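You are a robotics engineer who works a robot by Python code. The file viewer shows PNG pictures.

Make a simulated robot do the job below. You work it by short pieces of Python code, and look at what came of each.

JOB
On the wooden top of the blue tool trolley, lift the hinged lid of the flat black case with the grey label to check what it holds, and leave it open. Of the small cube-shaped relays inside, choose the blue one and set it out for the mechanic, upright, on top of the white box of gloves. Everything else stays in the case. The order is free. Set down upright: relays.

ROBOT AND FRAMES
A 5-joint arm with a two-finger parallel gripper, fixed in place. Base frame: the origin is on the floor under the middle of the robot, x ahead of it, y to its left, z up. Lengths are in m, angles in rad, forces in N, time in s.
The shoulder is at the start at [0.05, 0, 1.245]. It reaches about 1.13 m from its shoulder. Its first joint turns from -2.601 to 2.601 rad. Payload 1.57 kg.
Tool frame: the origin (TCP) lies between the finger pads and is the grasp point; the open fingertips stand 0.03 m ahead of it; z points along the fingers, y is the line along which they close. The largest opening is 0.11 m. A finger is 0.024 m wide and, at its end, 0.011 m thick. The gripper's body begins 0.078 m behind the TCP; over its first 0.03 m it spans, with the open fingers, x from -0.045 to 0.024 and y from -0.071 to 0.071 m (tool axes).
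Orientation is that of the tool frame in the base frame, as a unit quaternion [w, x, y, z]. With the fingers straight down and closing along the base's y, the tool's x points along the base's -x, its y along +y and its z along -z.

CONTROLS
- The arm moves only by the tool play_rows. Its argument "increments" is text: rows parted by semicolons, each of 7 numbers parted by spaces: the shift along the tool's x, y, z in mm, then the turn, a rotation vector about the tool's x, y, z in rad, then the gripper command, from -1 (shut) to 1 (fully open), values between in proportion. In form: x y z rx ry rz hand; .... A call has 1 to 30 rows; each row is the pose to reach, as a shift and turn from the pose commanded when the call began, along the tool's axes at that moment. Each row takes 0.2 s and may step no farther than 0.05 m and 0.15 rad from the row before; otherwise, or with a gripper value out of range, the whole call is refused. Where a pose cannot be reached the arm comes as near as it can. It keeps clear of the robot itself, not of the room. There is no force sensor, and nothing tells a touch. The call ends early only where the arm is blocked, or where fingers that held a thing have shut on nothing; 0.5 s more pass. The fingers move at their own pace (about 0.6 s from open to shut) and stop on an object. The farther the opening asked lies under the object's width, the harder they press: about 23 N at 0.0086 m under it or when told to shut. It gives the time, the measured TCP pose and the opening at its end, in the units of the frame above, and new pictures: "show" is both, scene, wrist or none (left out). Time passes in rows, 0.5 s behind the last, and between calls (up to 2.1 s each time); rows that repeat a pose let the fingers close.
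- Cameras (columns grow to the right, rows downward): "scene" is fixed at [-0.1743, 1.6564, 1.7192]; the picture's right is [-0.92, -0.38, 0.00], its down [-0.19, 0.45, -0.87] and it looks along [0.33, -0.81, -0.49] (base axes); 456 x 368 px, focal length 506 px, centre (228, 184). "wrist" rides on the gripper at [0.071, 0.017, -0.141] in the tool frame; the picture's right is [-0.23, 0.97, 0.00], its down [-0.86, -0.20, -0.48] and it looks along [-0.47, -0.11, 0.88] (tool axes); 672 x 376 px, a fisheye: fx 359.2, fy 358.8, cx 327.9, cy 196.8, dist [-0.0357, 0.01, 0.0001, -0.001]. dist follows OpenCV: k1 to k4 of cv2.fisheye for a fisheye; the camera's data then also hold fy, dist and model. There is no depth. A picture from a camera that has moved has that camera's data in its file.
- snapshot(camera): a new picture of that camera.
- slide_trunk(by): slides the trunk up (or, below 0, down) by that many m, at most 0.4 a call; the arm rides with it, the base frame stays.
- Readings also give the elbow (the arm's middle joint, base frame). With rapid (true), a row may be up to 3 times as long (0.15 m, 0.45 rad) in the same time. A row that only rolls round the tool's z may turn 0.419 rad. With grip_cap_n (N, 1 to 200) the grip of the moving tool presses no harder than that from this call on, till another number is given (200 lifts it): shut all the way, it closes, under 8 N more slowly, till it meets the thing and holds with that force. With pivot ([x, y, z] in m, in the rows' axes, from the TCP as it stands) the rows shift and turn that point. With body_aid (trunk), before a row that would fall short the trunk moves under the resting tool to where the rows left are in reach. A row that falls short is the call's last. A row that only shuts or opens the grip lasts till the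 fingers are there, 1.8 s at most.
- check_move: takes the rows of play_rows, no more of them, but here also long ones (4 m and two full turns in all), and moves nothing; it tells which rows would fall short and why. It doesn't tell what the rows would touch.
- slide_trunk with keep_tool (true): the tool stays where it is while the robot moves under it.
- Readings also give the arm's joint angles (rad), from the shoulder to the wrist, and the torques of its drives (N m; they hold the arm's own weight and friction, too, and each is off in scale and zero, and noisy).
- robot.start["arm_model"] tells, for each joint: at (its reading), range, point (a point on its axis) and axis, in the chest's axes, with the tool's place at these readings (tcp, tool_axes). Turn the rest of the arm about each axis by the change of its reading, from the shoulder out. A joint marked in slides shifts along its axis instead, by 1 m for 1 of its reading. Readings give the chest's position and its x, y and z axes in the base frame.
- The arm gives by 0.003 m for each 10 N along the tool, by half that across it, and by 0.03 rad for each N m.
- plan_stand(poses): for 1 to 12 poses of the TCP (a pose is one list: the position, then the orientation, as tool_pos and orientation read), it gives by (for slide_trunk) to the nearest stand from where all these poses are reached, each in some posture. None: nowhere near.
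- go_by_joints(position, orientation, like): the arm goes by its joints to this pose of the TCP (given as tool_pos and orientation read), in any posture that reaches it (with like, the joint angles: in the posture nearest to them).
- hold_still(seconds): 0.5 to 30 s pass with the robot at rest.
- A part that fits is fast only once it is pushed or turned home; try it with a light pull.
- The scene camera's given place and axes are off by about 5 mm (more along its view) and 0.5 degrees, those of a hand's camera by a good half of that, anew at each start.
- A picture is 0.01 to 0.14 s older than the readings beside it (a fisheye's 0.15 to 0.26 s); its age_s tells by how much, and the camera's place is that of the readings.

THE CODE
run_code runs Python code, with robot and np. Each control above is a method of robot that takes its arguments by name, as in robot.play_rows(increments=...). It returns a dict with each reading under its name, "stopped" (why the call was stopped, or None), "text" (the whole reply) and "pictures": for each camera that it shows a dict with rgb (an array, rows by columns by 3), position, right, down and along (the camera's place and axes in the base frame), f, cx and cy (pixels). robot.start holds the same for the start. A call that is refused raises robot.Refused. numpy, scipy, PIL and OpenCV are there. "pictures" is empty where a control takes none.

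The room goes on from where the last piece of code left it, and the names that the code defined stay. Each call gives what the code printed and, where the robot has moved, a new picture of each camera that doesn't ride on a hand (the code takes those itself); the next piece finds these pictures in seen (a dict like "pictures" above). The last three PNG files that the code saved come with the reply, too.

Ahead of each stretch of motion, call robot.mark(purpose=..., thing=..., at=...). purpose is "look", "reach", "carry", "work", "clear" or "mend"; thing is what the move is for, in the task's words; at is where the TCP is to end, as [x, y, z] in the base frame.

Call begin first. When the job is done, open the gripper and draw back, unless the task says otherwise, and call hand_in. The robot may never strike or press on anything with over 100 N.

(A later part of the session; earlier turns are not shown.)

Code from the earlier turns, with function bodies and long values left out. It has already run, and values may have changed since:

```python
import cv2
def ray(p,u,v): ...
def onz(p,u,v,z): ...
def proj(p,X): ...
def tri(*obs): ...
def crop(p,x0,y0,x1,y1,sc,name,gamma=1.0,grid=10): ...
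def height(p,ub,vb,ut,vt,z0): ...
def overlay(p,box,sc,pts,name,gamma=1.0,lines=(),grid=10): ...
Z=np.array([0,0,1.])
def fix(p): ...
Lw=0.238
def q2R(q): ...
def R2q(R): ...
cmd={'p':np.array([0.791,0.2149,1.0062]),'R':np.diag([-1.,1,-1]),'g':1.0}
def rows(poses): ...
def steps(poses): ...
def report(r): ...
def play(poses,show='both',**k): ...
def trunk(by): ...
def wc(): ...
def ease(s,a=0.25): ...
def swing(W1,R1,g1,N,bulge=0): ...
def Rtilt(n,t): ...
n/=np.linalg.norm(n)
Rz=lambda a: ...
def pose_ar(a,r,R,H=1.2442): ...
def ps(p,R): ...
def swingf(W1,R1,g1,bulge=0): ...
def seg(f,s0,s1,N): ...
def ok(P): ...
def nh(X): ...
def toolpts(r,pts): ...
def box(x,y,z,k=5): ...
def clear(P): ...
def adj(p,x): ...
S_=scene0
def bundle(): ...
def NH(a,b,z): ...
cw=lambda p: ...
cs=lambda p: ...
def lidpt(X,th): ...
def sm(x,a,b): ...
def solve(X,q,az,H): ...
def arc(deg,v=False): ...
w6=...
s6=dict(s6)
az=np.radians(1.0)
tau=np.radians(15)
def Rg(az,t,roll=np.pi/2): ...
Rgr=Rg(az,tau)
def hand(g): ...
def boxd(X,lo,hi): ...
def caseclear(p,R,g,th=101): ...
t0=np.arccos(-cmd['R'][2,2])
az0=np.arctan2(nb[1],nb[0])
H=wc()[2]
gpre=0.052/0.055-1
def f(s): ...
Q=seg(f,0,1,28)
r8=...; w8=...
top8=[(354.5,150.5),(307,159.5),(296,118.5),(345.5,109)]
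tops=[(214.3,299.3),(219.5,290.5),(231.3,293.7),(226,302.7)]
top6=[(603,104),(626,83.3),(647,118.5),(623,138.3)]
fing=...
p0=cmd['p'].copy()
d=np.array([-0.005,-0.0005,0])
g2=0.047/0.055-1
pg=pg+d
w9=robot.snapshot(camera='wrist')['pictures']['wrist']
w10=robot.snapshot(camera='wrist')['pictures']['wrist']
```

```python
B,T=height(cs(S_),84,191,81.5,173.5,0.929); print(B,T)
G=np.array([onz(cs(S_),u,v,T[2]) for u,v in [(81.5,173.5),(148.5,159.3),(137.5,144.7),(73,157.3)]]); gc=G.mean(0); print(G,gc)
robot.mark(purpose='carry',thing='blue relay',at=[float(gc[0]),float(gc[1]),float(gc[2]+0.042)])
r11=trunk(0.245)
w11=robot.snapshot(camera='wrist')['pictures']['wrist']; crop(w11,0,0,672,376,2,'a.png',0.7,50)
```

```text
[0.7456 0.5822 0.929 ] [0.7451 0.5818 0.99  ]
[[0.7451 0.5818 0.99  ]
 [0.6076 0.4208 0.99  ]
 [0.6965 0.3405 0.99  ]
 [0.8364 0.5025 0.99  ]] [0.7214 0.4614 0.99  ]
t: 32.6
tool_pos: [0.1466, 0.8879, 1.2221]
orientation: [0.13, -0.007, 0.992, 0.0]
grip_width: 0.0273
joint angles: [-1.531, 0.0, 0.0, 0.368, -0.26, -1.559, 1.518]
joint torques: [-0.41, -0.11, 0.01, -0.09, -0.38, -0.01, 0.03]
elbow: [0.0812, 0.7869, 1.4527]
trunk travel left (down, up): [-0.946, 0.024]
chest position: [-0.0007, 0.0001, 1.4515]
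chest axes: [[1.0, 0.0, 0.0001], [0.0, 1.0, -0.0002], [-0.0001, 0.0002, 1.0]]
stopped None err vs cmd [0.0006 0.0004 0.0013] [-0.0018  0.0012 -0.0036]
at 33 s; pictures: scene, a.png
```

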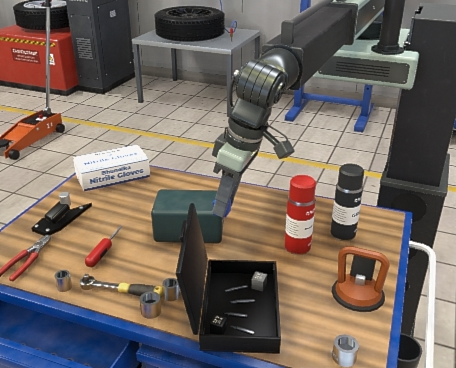

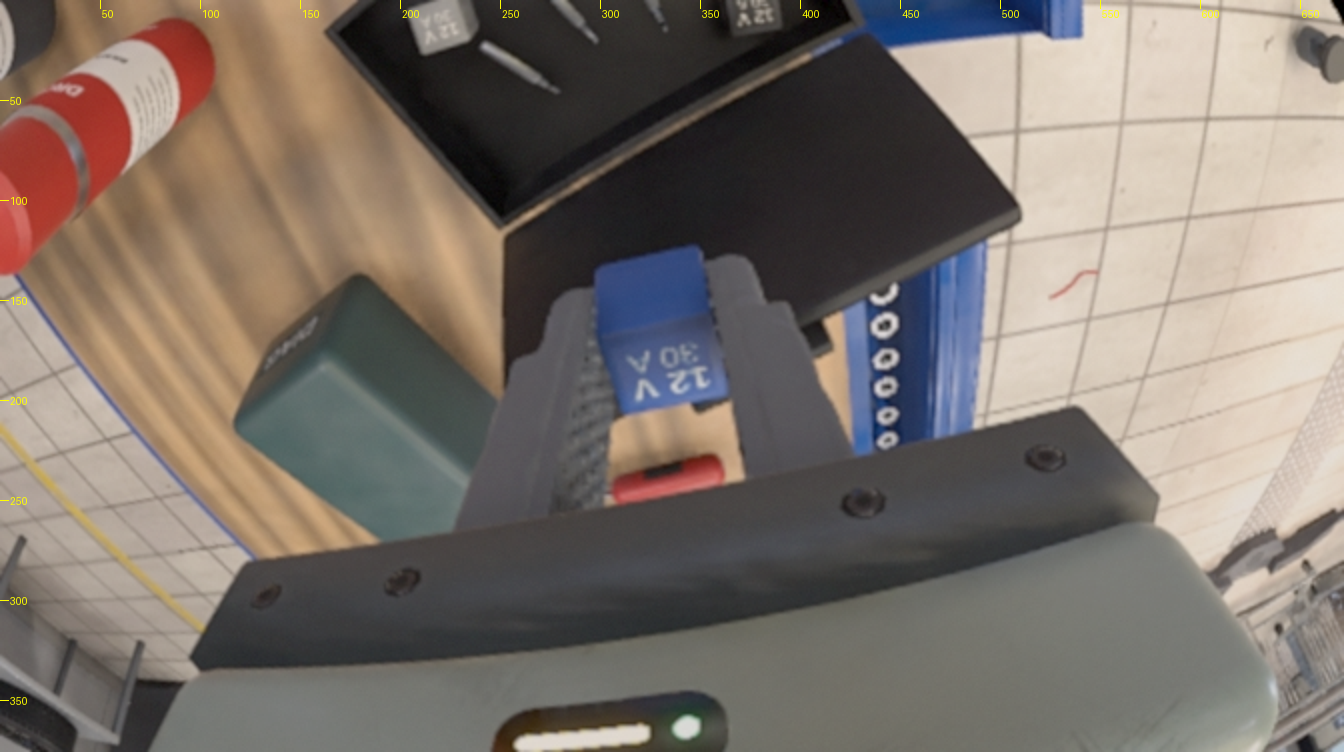

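```python
off=np.array([0.1528,0.8875,0.935])-pg
D=Rz(np.radians(-41.5)); Rpl=D@Rgr; ppl=gc-D@off; print(ppl)
f=swingf(ppl-Lw*Rpl[:,2],Rpl,-1); Q=seg(f,0,1,23)
print(max(np.linalg.norm((q[1]@Rgr.T)[:2,2]) for q in Q))
robot.mark(purpose='carry',thing='blue relay',at=[float(x) for x in ppl])
if ok(Q):
    r12=play(Q); w12=robot.snapshot(camera='wrist')['pictures']['wrist']
    overlay(cw(w12),(0,0,672,376),2,[gc],'a.png',1.0,[list(G)+[G[0]]],grid=50)
```

```text
[0.7163 0.4659 1.0307]
6.390165403147743e-17
(np.float64(0.04354676726106903), 0.0419890805552262) would fall short: row 16, 17 (row 16: the arm can't take that pose from this posture; short by 0.021 m and 0.017 rad; another posture of the arm reaches the last pose; with body_aid the robot looks for a place from which the rows are in reach)
at 33 s; pictures: scene
```

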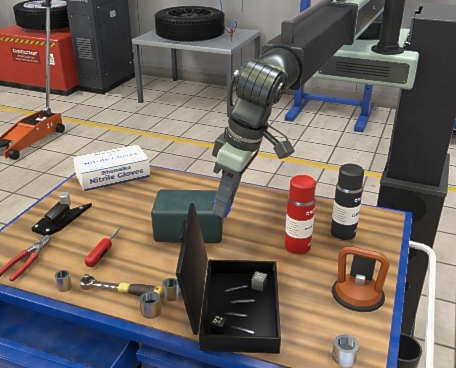

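```python
for N in (26,28,30):
    Q=seg(f,0,1,N)
    if ok(Q):
        r12=play(Q); w12=robot.snapshot(camera='wrist')['pictures']['wrist']
        overlay(cw(w12),(0,0,672,376),2,[gc],'a.png',1.0,[list(G)+[G[0]]],grid=50)
        break
```

```text
(np.float64(0.038496004812949465), 0.03714418664500792) would fall short: row 16 (row 16: the arm can't take that pose from this posture; short by 0.013 m and 0.017 rad; another posture of the arm reaches the last pose; with body_aid the robot looks for a place from which the rows are in reach)
(np.float64(0.03583498130540092), 0.034491030456078604) would fall short: row 16 (row 16: the arm can't take that pose from this posture; short by 0.012 m and 0.017 rad; another posture of the arm reaches the last pose; with body_aid the robot looks for a place from which the rows are in reach)
(np.float64(0.0333843907296451), 0.03219162842567365) every row is in reach
t: 38.9
tool_pos: [0.7179, 0.4665, 1.2209]
orientation: [0.121, 0.341, 0.931, -0.044]
grip_width: 0.0273
joint angles: [-0.682, 0.0, 0.0, 0.281, -0.255, -1.522, 1.391]
joint torques: [-0.32, -0.1, 0.01, 0.28, -0.4, 0.04, 0.01]
elbow: [0.5928, 0.4432, 1.4524]
joints allow a turn about the tool's z of: [1.571, -4.363]
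trunk travel left (down, up): [-0.946, 0.024]
chest position: [-0.0003, -0.0002, 1.4514]
chest axes: [[1.0, 0.0, -0.0002], [0.0, 1.0, 0.0], [0.0002, 0.0, 1.0]]
stopped None err vs cmd [0.0016 0.0006 0.0001] [0.0027 0.0023 0.0047]
at 39 s; pictures: scene, a.png
```

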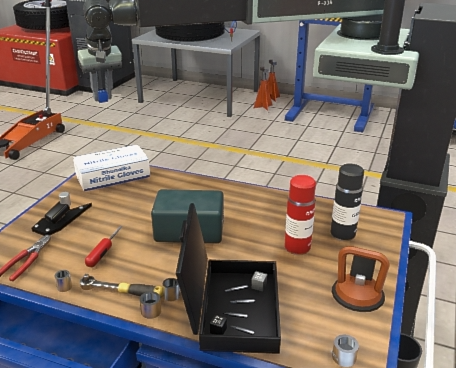

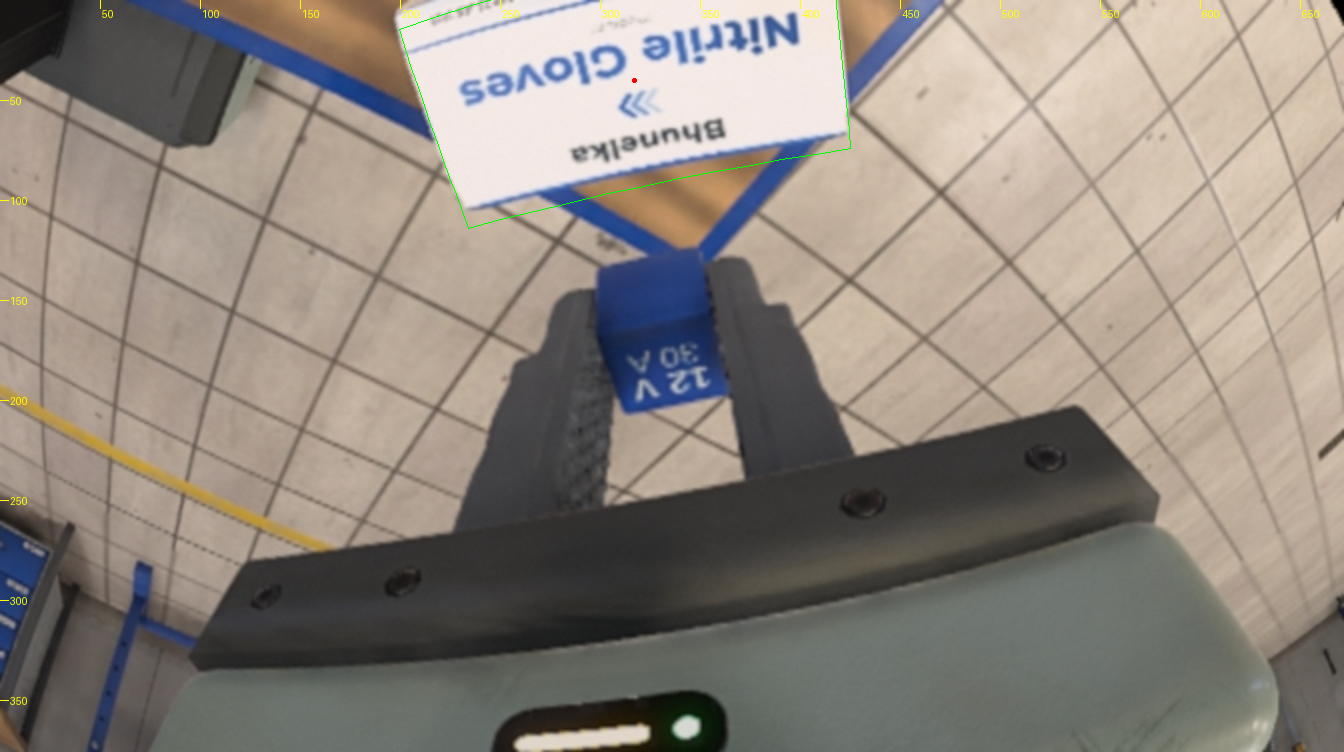

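```python
for a,b in [((233,105),(137.5,144.7)),((424,66),(73,157.3)),((197.5,8),(148.5,159.3))]: print(tri((cw(w12),*a),(cs(S_),*b)))
for z in (0.98,0.99,1.0):
    a,b=onz(cw(w12),233,105,z),onz(cw(w12),424,66,z); e=(b-a)/np.linalg.norm(b-a)
    print(z,[np.cross(e,onz(cw(wrist0),*q,z)-a)[2] for q in [(617,2),(670,81)]])
r13=trunk(float(ppl[2]+0.018-cmd['p'][2]))
w13=robot.snapshot(camera='wrist')['pictures']['wrist']
```

```text
(array([0.6886, 0.3533, 0.9968]), [0.0004, 0.0004])
(array([0.8276, 0.51  , 0.9945]), [0.0019, 0.0019])
(array([0.6028, 0.4278, 0.9943]), [0.0003, 0.0003])
0.98 [np.float64(0.013720261766637352), np.float64(0.01319484680010257)]
0.99 [np.float64(0.002421042311046801), np.float64(0.0019270536122304519)]
1.0 [np.float64(-0.008878177144543765), np.float64(-0.00934073957564168)]
t: 41.2
tool_pos: [0.7177, 0.466, 1.0476]
orientation: [0.122, 0.341, 0.931, -0.045]
grip_width: 0.0273
joint angles: [-0.682, 0.0, 0.0, 0.279, -0.257, -1.522, 1.391]
joint torques: [0.27, -0.1, 0.0, 0.29, -0.29, 0.03, -0.01]
elbow: [0.5938, 0.4421, 1.2747]
trunk travel left (down, up): [-0.774, 0.196]
chest position: [-0.0012, 0.0008, 1.278]
chest axes: [[1.0, 0.0, -0.0001], [0.0, 1.0, -0.0001], [0.0001, 0.0001, 1.0]]
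stopped None err vs cmd [ 0.0014  0.0001 -0.0011] [0.0002 0.0011 0.0046]
at 41 s; pictures: scene
```

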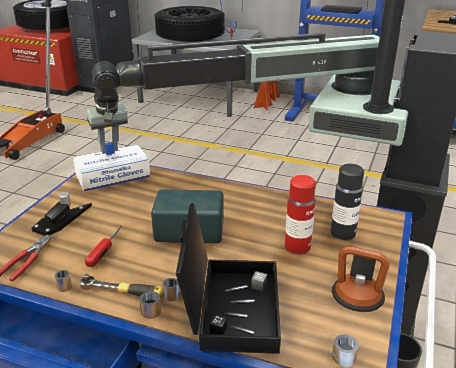

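```python
rr=robot.snapshot(camera='wrist'); w13=rr['pictures']['wrist']; print(rr['text'])
crop(w13,0,0,672,376,2,'a.png',1.0,50)
crop(w12,190,0,440,115,6,'b.png',1.0,10)
crop(w13,130,30,530,230,4,'c.png',1.0,20)
```

```text
taken
at 41 s; pictures: a.png, b.png, c.png
```

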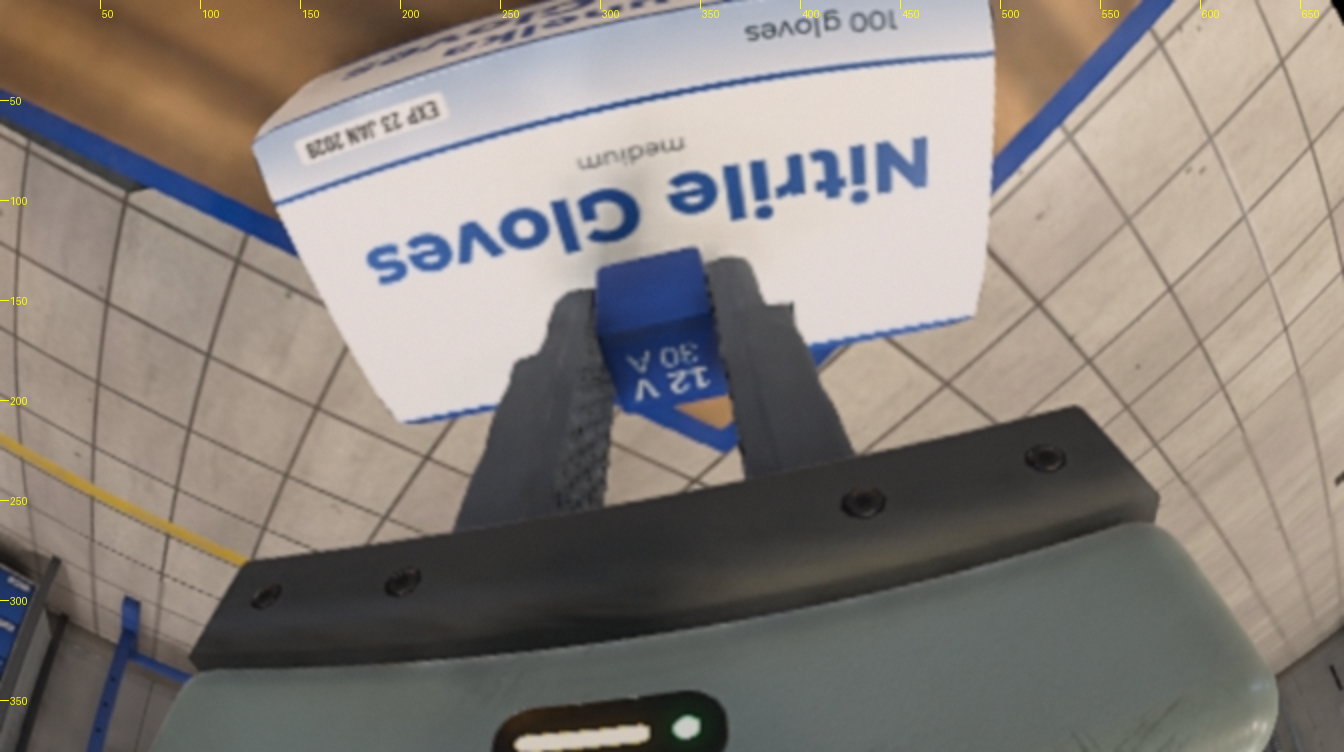

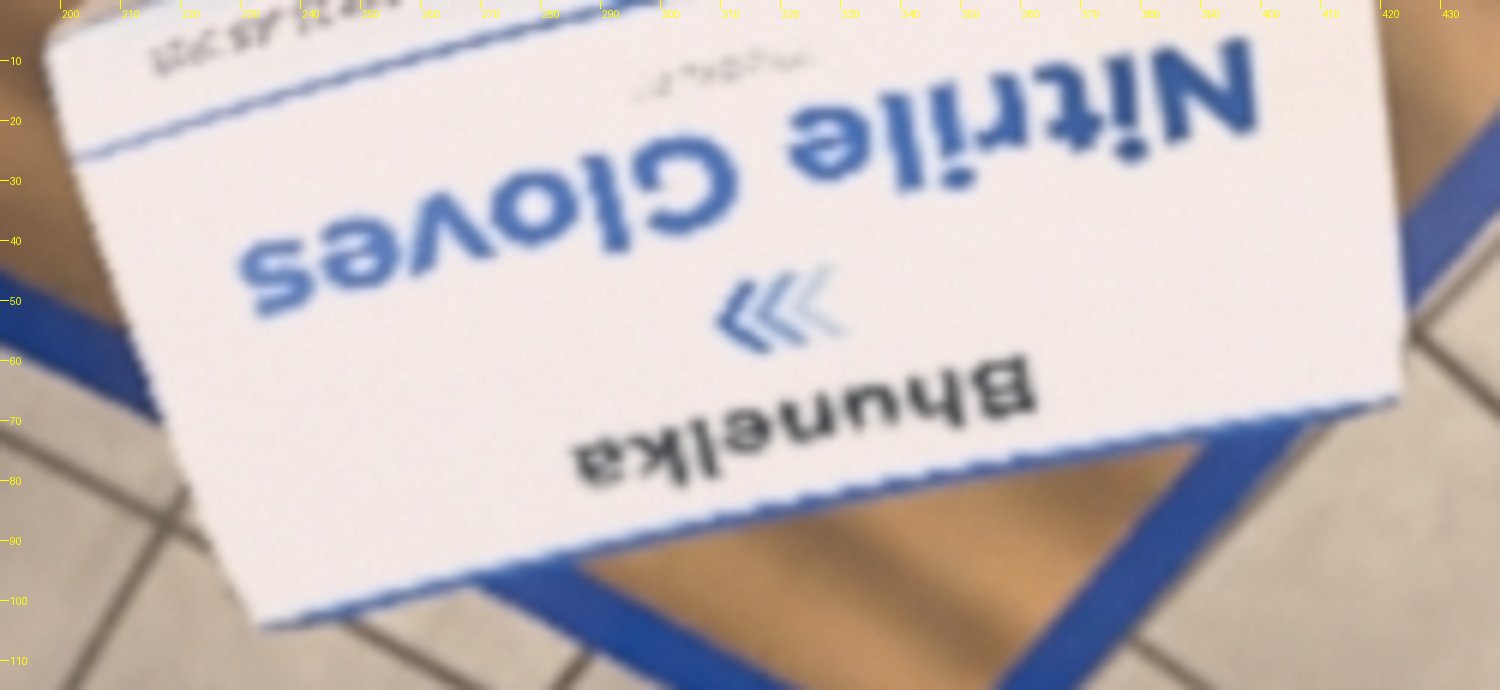

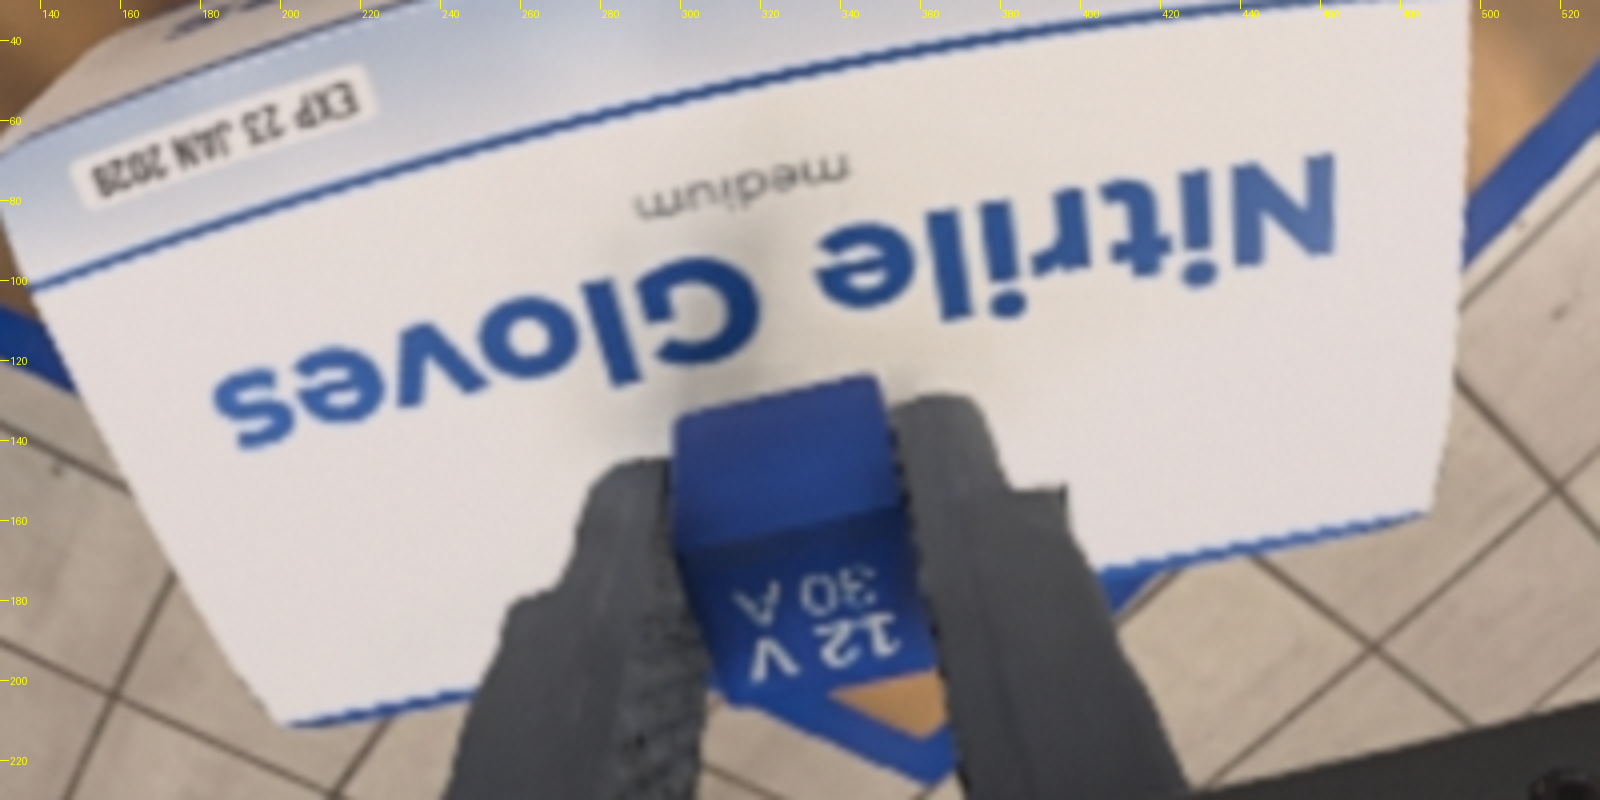

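```python
for a,b in [((233,105),(201,212)),((424,66.5),(488,158.5)),((378.5,25),(430,98)),((349.7,29.7),(382.3,106)),((202,26.7),(138,102))]: print(tri((cw(w12),*a),(cw(w13),*b)))
print('case: grey relay top corners, black top, bit tip')
for a,b in [((130,126),(212,28)),((181,88),(239.5,15)),((423.5,109),(367,19)),((469.5,102),(390,15)),((257.5,146),(280,46.5)),((45,107.5),(162,16))]: print(tri((cw(w8),*a),(cw(w11),*b)))
print('relay bottom now',cmd['p']+D@off, np.array(r13['tool_pos'])+D@off)
for z in (1.003,1.008,1.013):
    print(z,np.linalg.norm(onz(cw(w13),298,134,z)-onz(cw(w13),349.5,123,z)),np.linalg.norm(onz(cw(w13),298.5,168,z+.028)-onz(cw(w13),356.5,156.5,z+.028)))
```

```text
(array([0.6916, 0.3424, 0.9762]), [0.0002, 0.0002])
(array([0.8352, 0.5068, 0.977 ]), [0.0003, 0.0003])
(array([0.7643, 0.5105, 0.9757]), [0.0, 0.0])
(array([0.744 , 0.4877, 0.9763]), [0.0001, 0.0001])
(array([0.6151, 0.4058, 0.9757]), [0.0002, 0.0002])
case: grey relay top corners, black top, bit tip
(array([0.1157, 0.781 , 0.9638]), [0.0011, 0.0011])
(array([0.1156, 0.8065, 0.9328]), [0.0002, 0.0002])
(array([0.1459, 0.942 , 0.9646]), [0.0003, 0.0003])
(array([0.1441, 0.9671, 0.9676]), [0.0003, 0.0003])
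(array([0.164 , 0.8426, 0.9419]), [0.0003, 0.0003])
(array([0.0818, 0.7336, 0.9695]), [0.0011, 0.0011])
relay bottom now [0.7214 0.4614 1.008 ] [0.7228 0.4615 1.0068]
1.003 0.028110118806704436 0.02802387748380866
1.008 0.02724992180465282 0.02698897260861566
1.013 0.02638972480260131 0.02595406773342282
at 41 s; pictures: none, as the robot has not moved
```

```python
r14=robot.hold_still(seconds=0.5); report(r14)
w14=robot.snapshot(camera='wrist')['pictures']['wrist']; print(w13['position'],w14['position'],w14['age_s'])
crop(w14,130,30,530,230,4,'c.png',1.0,20)
g13=cv2.cvtColor(w13['rgb'],cv2.COLOR_RGB2GRAY); g14=cv2.cvtColor(w14['rgb'],cv2.COLOR_RGB2GRAY)
pr=[((233,105),(201,212)),((424,66.5),(488,158.5)),((378.5,25),(430,98)),((349.7,29.7),(382.3,106)),((202,26.7),(138,102))]
nx,_,_=cv2.calcOpticalFlowPyrLK(g13,g14,np.float32([b for a,b in pr]),None,winSize=(21,21))
for (a,b),c in zip(pr,nx): print(b,c,tri((cw(w12),*a),(cw(w14),*c)))
s14=robot.snapshot(camera='scene')['pictures']['scene']; crop(s14,65,110,160,200,10,'a.png',1.0)
```

```text
t: 41.7
tool_pos: [0.7176, 0.4658, 1.0492]
orientation: [0.121, 0.341, 0.931, -0.044]
grip_width: 0.0273
joint angles: [-0.682, 0.0, 0.0, 0.279, -0.257, -1.522, 1.391]
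joint torques: [0.07, -0.11, 0.03, -0.14, -0.31, 0.08, 0.01]
elbow: [0.5941, 0.4427, 1.2803]
trunk travel left (down, up): [-0.774, 0.196]
chest position: [-0.0006, -0.0004, 1.2787]
chest axes: [[1.0, 0.0, -0.0001], [0.0, 1.0, -0.0001], [0.0001, 0.0001, 1.0]]
stopped None err vs cmd [ 0.0013 -0.0001  0.0005] [0.0027 0.0023 0.0047]
[0.6474 0.5459 1.166 ] [0.648  0.5463 1.1675] 0.242
(201, 212) [198.4822 219.6647] (array([0.6894, 0.3528, 0.9951]), [0.0004, 0.0004])
(488, 158.5) [492.3935 165.1539] (array([0.8248, 0.509 , 0.9973]), [0.0, 0.0])
(430, 98) [434.2122 104.2477] (array([0.7575, 0.5125, 0.9971]), [0.0004, 0.0004])
(382.3, 106) [384.8118 112.6563] (array([0.7386, 0.4909, 0.9971]), [0.0003, 0.0003])
(138, 102) [132.9039 108.5245] (array([0.6169, 0.4126, 0.9941]), [0.0004, 0.0004])
at 42 s; pictures: scene, c.png, a.png
```

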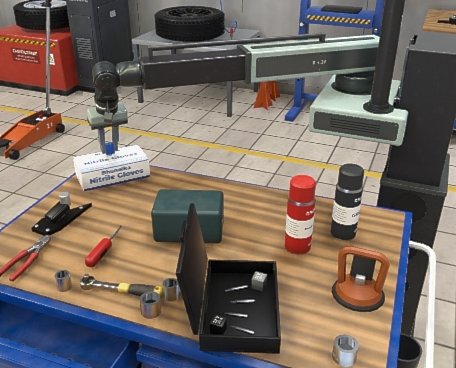

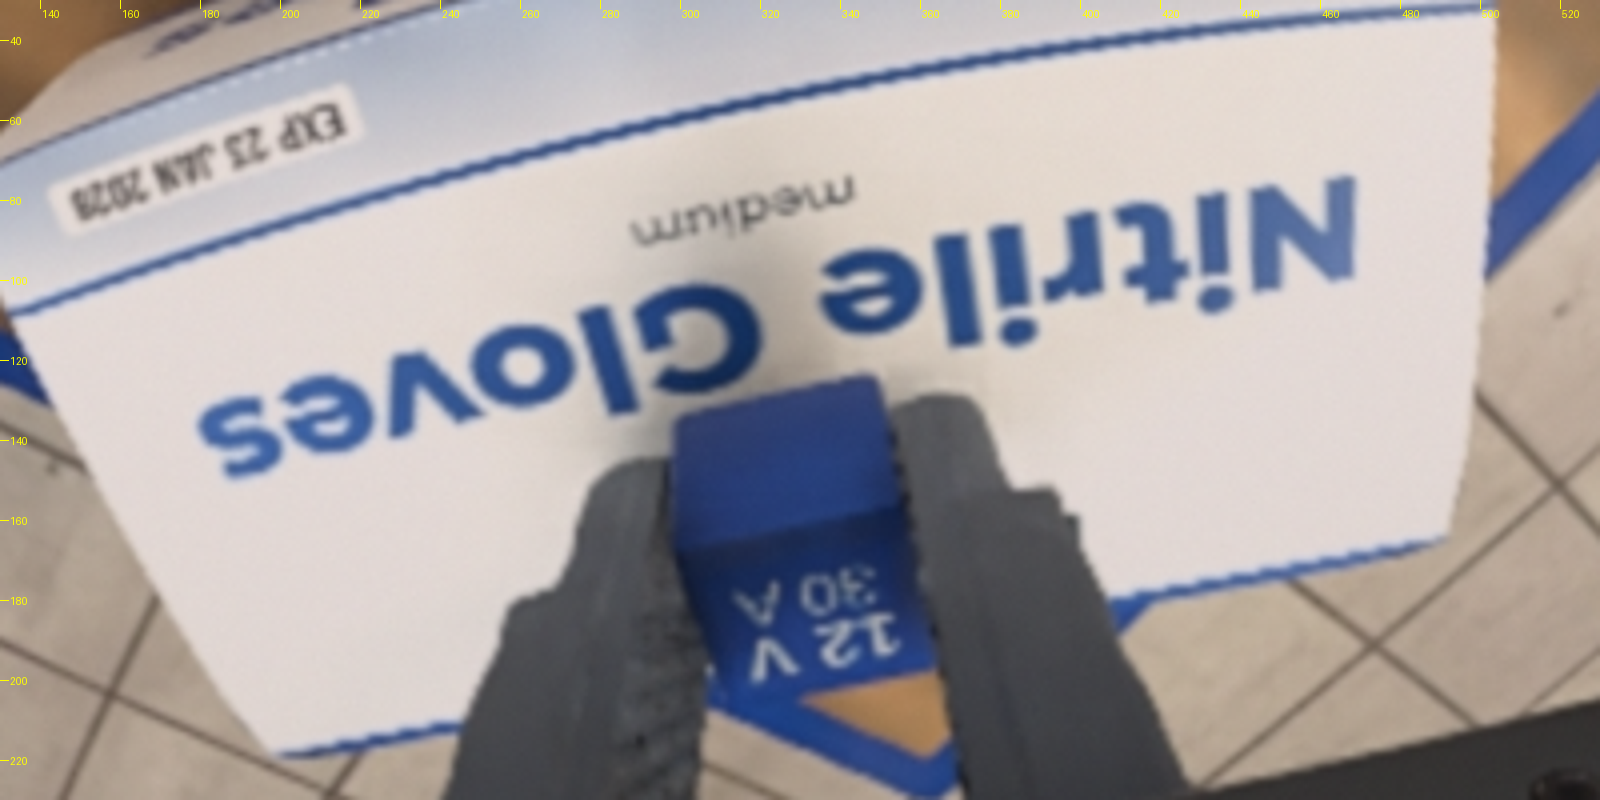

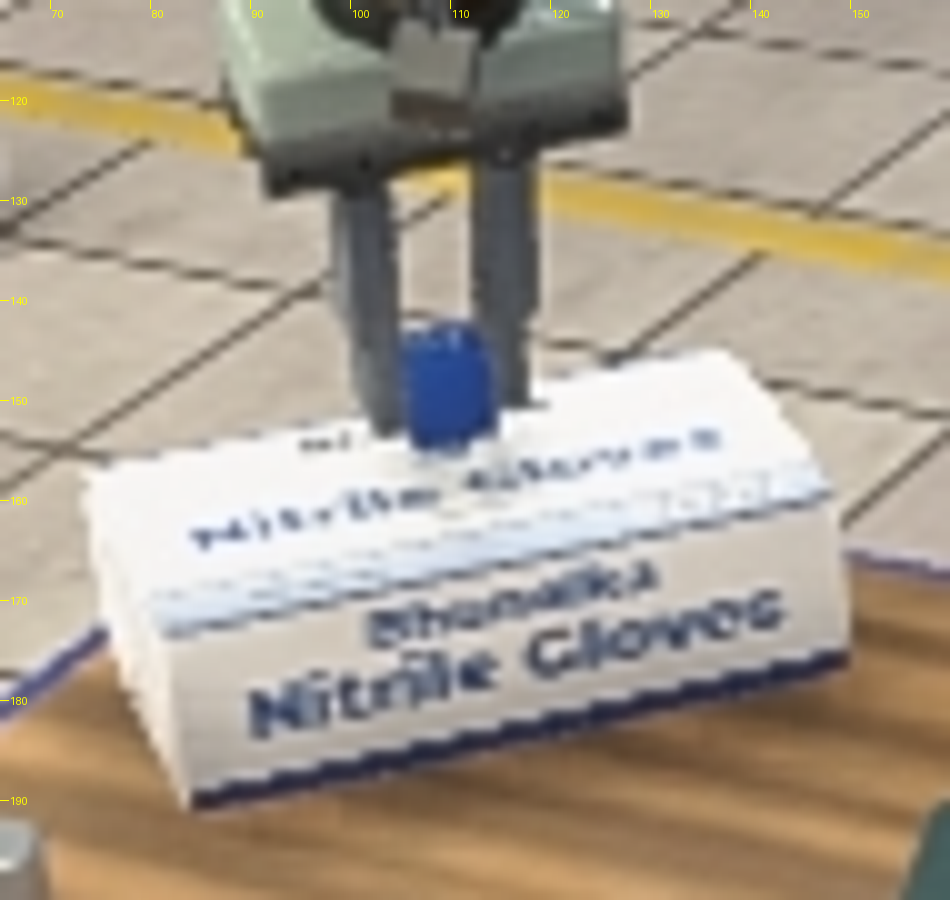

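```python
print(tri((cw(w14),349.5,123),(cs(s14),106.5,155.7)),tri((cw(w14),298,134),(cs(s14),114.9,154)))
print(tri((cw(w14),198.5,219.7),(cs(s14),137.5,144.7)),tri((cw(w14),492.4,165.2),(cs(s14),73,157.3)))
robot.mark(purpose='carry',thing='blue relay',at=[float(x) for x in cmd['p']-Z*0.0125])
r15=trunk(-0.0125)
r15=robot.hold_still(seconds=0.5); report(r15)
w15=robot.snapshot(camera='wrist')['pictures']['wrist']; crop(w15,130,30,530,230,4,'c.png',1.0,20)
s15=robot.snapshot(camera='scene')['pictures']['scene']; crop(s15,65,110,160,200,10,'a.png',1.0)
```

```text
(array([0.7235, 0.4782, 1.0064]), [0.0006, 0.0006]) (array([0.7056, 0.4575, 1.0066]), [0.001, 0.001])
(array([0.6894, 0.3526, 0.9958]), [0.0008, 0.0008]) (array([0.8306, 0.5082, 0.993 ]), [0.001, 0.001])
t: 42.5
tool_pos: [0.7171, 0.4651, 1.0368]
orientation: [0.121, 0.341, 0.931, -0.044]
grip_width: 0.0273
joint angles: [-0.682, 0.0, 0.0, 0.281, -0.255, -1.522, 1.391]
joint torques: [0.47, -0.1, 0.02, 0.39, -0.23, 0.06, -0.03]
elbow: [0.5946, 0.4442, 1.2629]
trunk travel left (down, up): [-0.762, 0.208]
chest position: [0.0008, -0.0004, 1.2677]
chest axes: [[1.0, 0.0, -0.0001], [0.0, 1.0, 0.0], [0.0001, 0.0, 1.0]]
stopped None err vs cmd [ 0.0008 -0.0008  0.0006] [0.0027 0.0023 0.0047]
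t: 43.0
tool_pos: [0.7172, 0.4651, 1.0369]
orientation: [0.121, 0.341, 0.931, -0.044]
grip_width: 0.0273
joint angles: [-0.682, 0.0, 0.0, 0.281, -0.255, -1.522, 1.389]
joint torques: [0.06, -0.12, 0.02, 0.29, -0.32, 0.05, 0.01]
elbow: [0.5936, 0.4397, 1.264]
trunk travel left (down, up): [-0.762, 0.208]
chest position: [0.0008, -0.0003, 1.2678]
chest axes: [[1.0, 0.0, -0.0001], [0.0, 1.0, -0.0001], [0.0001, 0.0001, 1.0]]
stopped None err vs cmd [ 0.0009 -0.0008  0.0007] [0.0027 0.0023 0.0047]
at 43 s; pictures: scene, c.png, a.png
```

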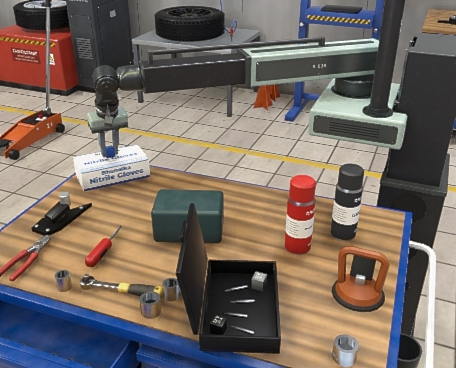

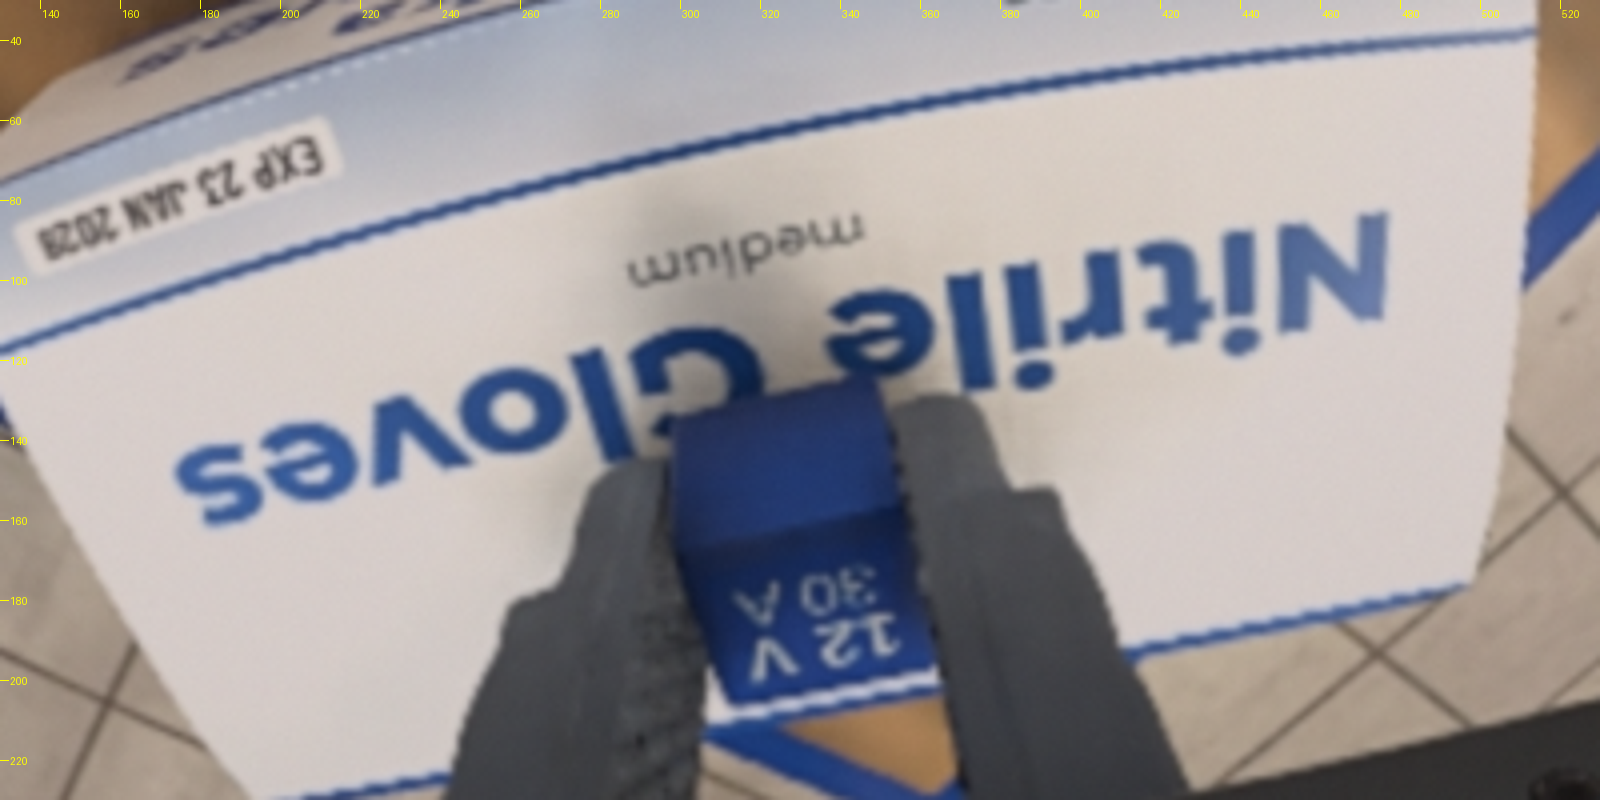

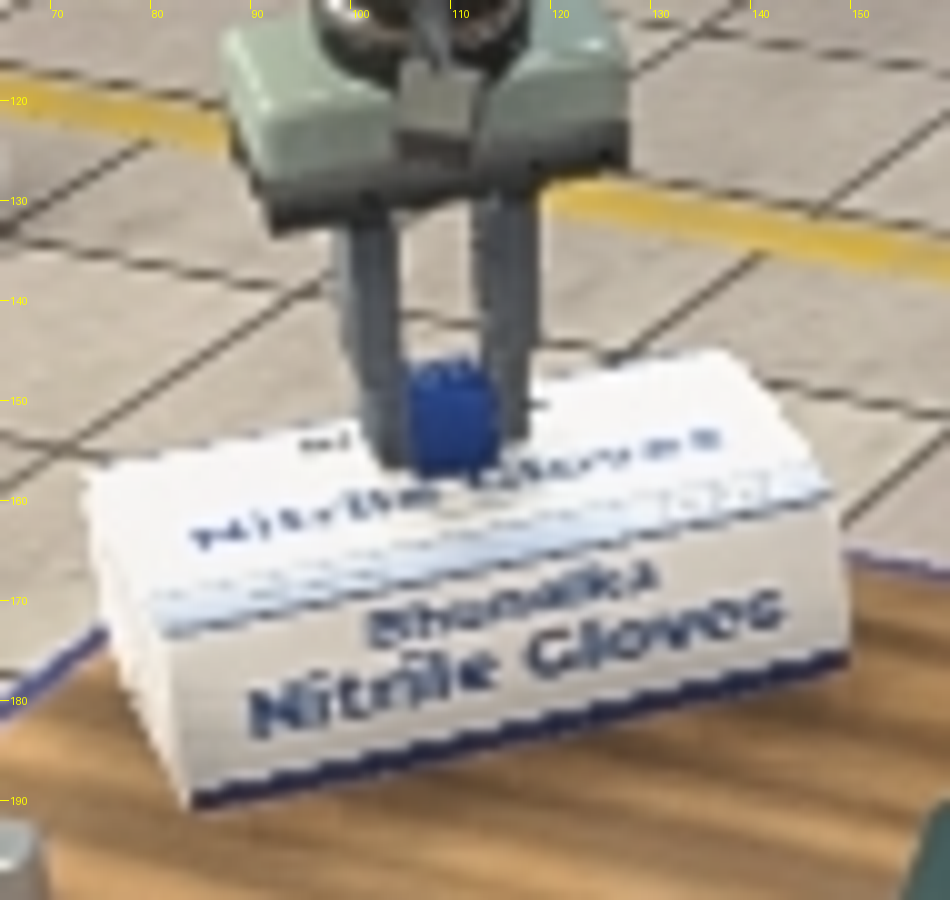

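```python
robot.mark(purpose='clear',thing='blue relay',at=[float(x) for x in cmd['p']+Z*0.13])
r16=play([(cmd['p'].copy(),cmd['R'],1)])
crop(r16['pictures']['wrist'],130,30,530,230,4,'a.png',1.0,20)
r17=trunk(0.13)
w17=robot.snapshot(camera='wrist')['pictures']['wrist']; crop(w17,0,0,672,376,2,'b.png',1.0,50)
s17=robot.snapshot(camera='scene')['pictures']['scene']; crop(s17,0,60,456,368,3,'c.png',0.85,50)
```

```text
t: 44.4
tool_pos: [0.7167, 0.465, 1.0368]
orientation: [0.121, 0.344, 0.93, -0.045]
grip_width: 0.1098
joint angles: [-0.682, 0.0, 0.0, 0.281, -0.253, -1.525, 1.396]
joint torques: [-0.01, -0.12, 0.0, 0.17, -0.29, 0.06, 0.01]
elbow: [0.5936, 0.4397, 1.264]
joints allow a turn about the tool's z of: [1.571, -4.363]
trunk travel left (down, up): [-0.762, 0.208]
chest position: [0.0008, -0.0003, 1.2678]
chest axes: [[1.0, 0.0, -0.0001], [0.0, 1.0, -0.0001], [0.0001, 0.0001, 1.0]]
stopped None err vs cmd [ 0.0004 -0.0009  0.0006] [ 0.0015  0.0025 -0.0018]
t: 46.4
tool_pos: [0.7182, 0.4653, 1.1669]
orientation: [0.123, 0.345, 0.93, -0.045]
grip_width: 0.1098
joint angles: [-0.684, 0.0, 0.0, 0.281, -0.26, -1.524, 1.398]
joint torques: [-0.21, -0.11, 0.02, -0.09, -0.37, 0.03, 0.03]
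elbow: [0.5947, 0.4409, 1.3969]
trunk travel left (down, up): [-0.892, 0.078]
chest position: [0.001, 0.0003, 1.3955]
chest axes: [[1.0, 0.0, -0.0001], [0.0, 1.0, -0.0002], [0.0001, 0.0002, 1.0]]
stopped None err vs cmd [ 0.0019 -0.0006  0.0007] [ 0.0004 -0.0013 -0.0034]
at 46 s; pictures: scene, a.png, b.png, c.png
```

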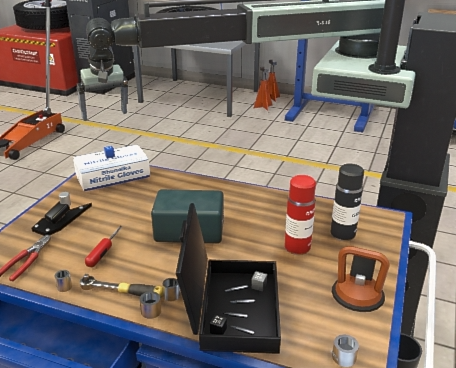

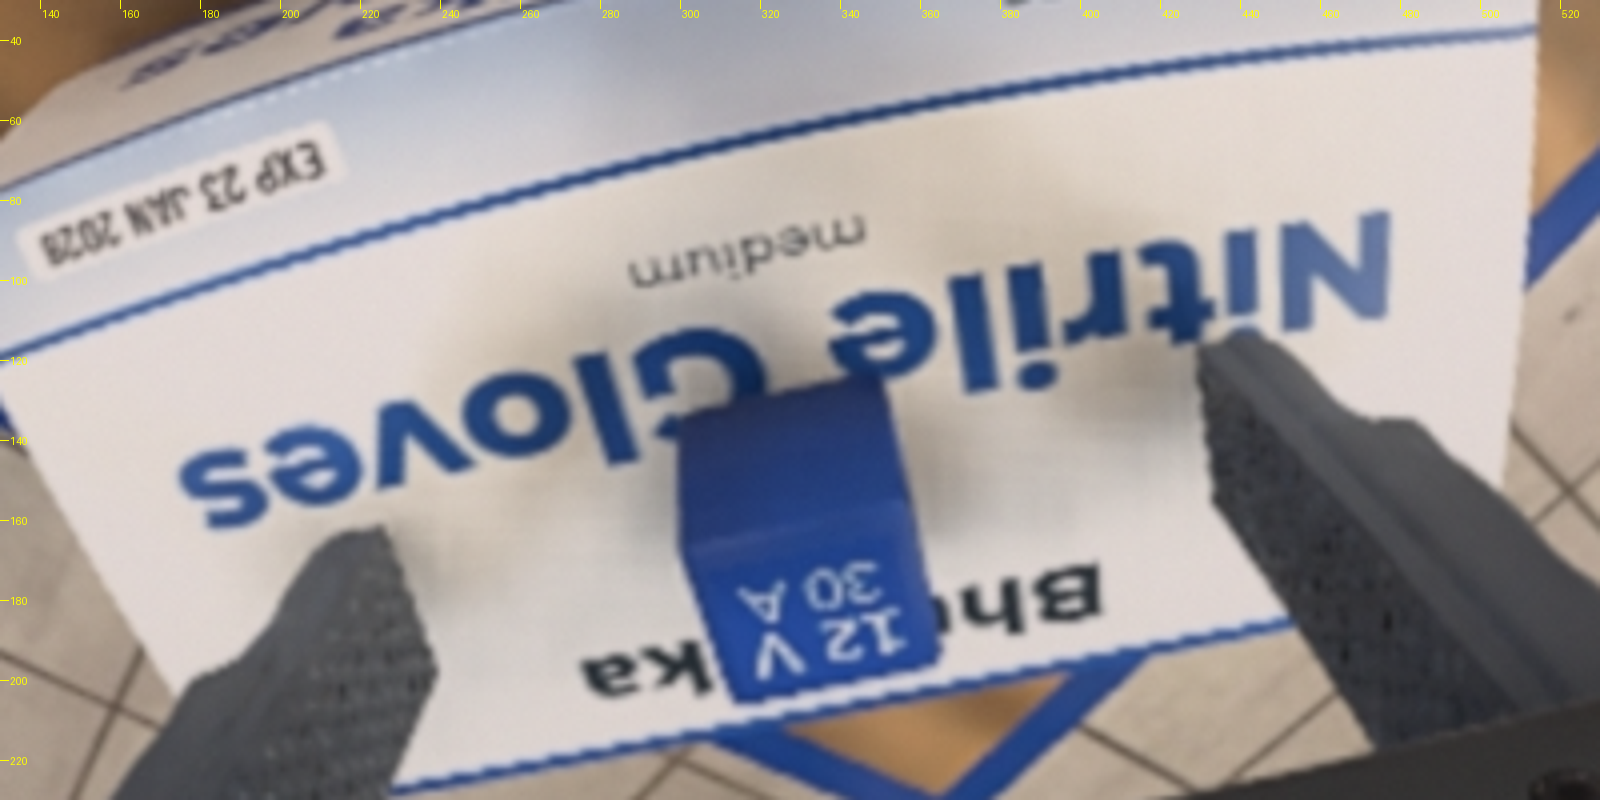

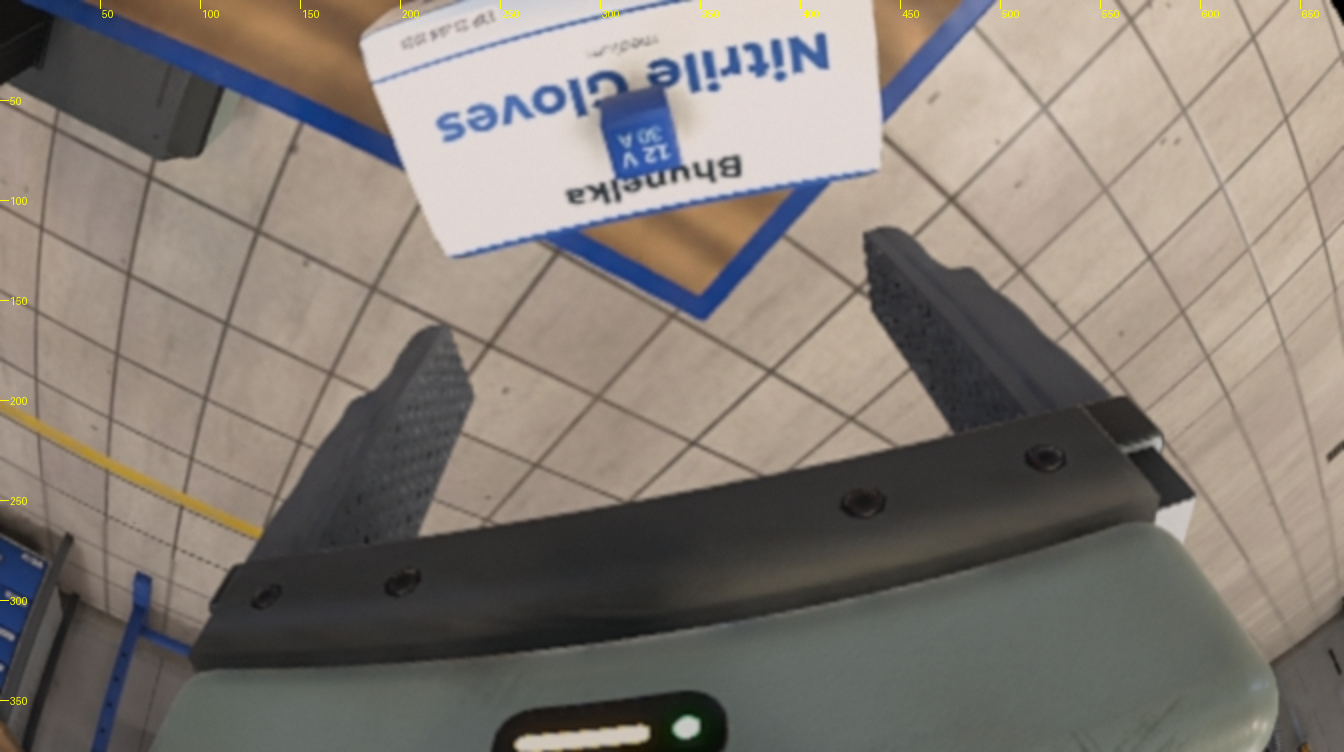

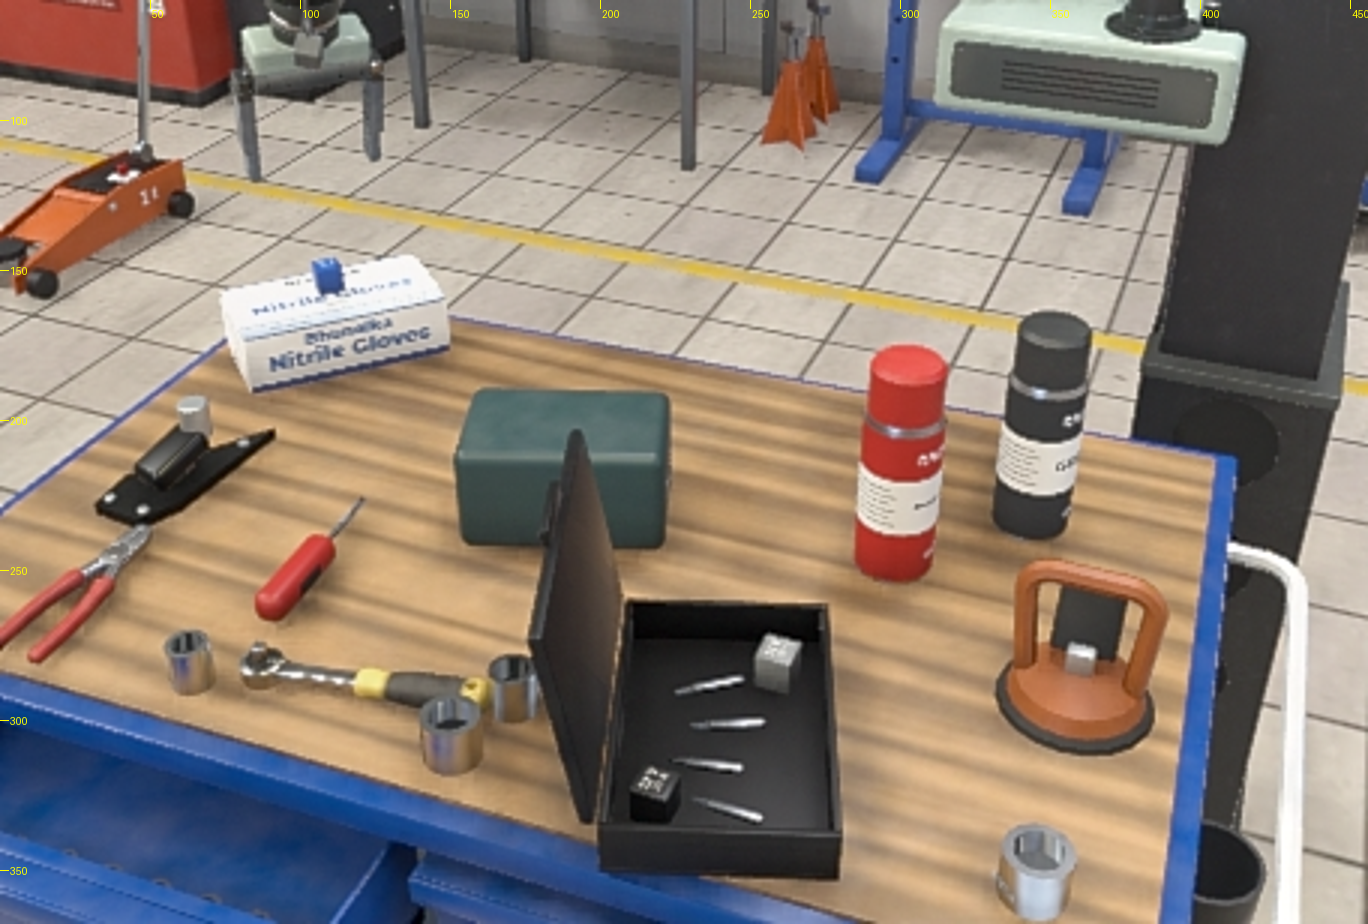

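Request:
hand_in()

```text
Handed in.
```

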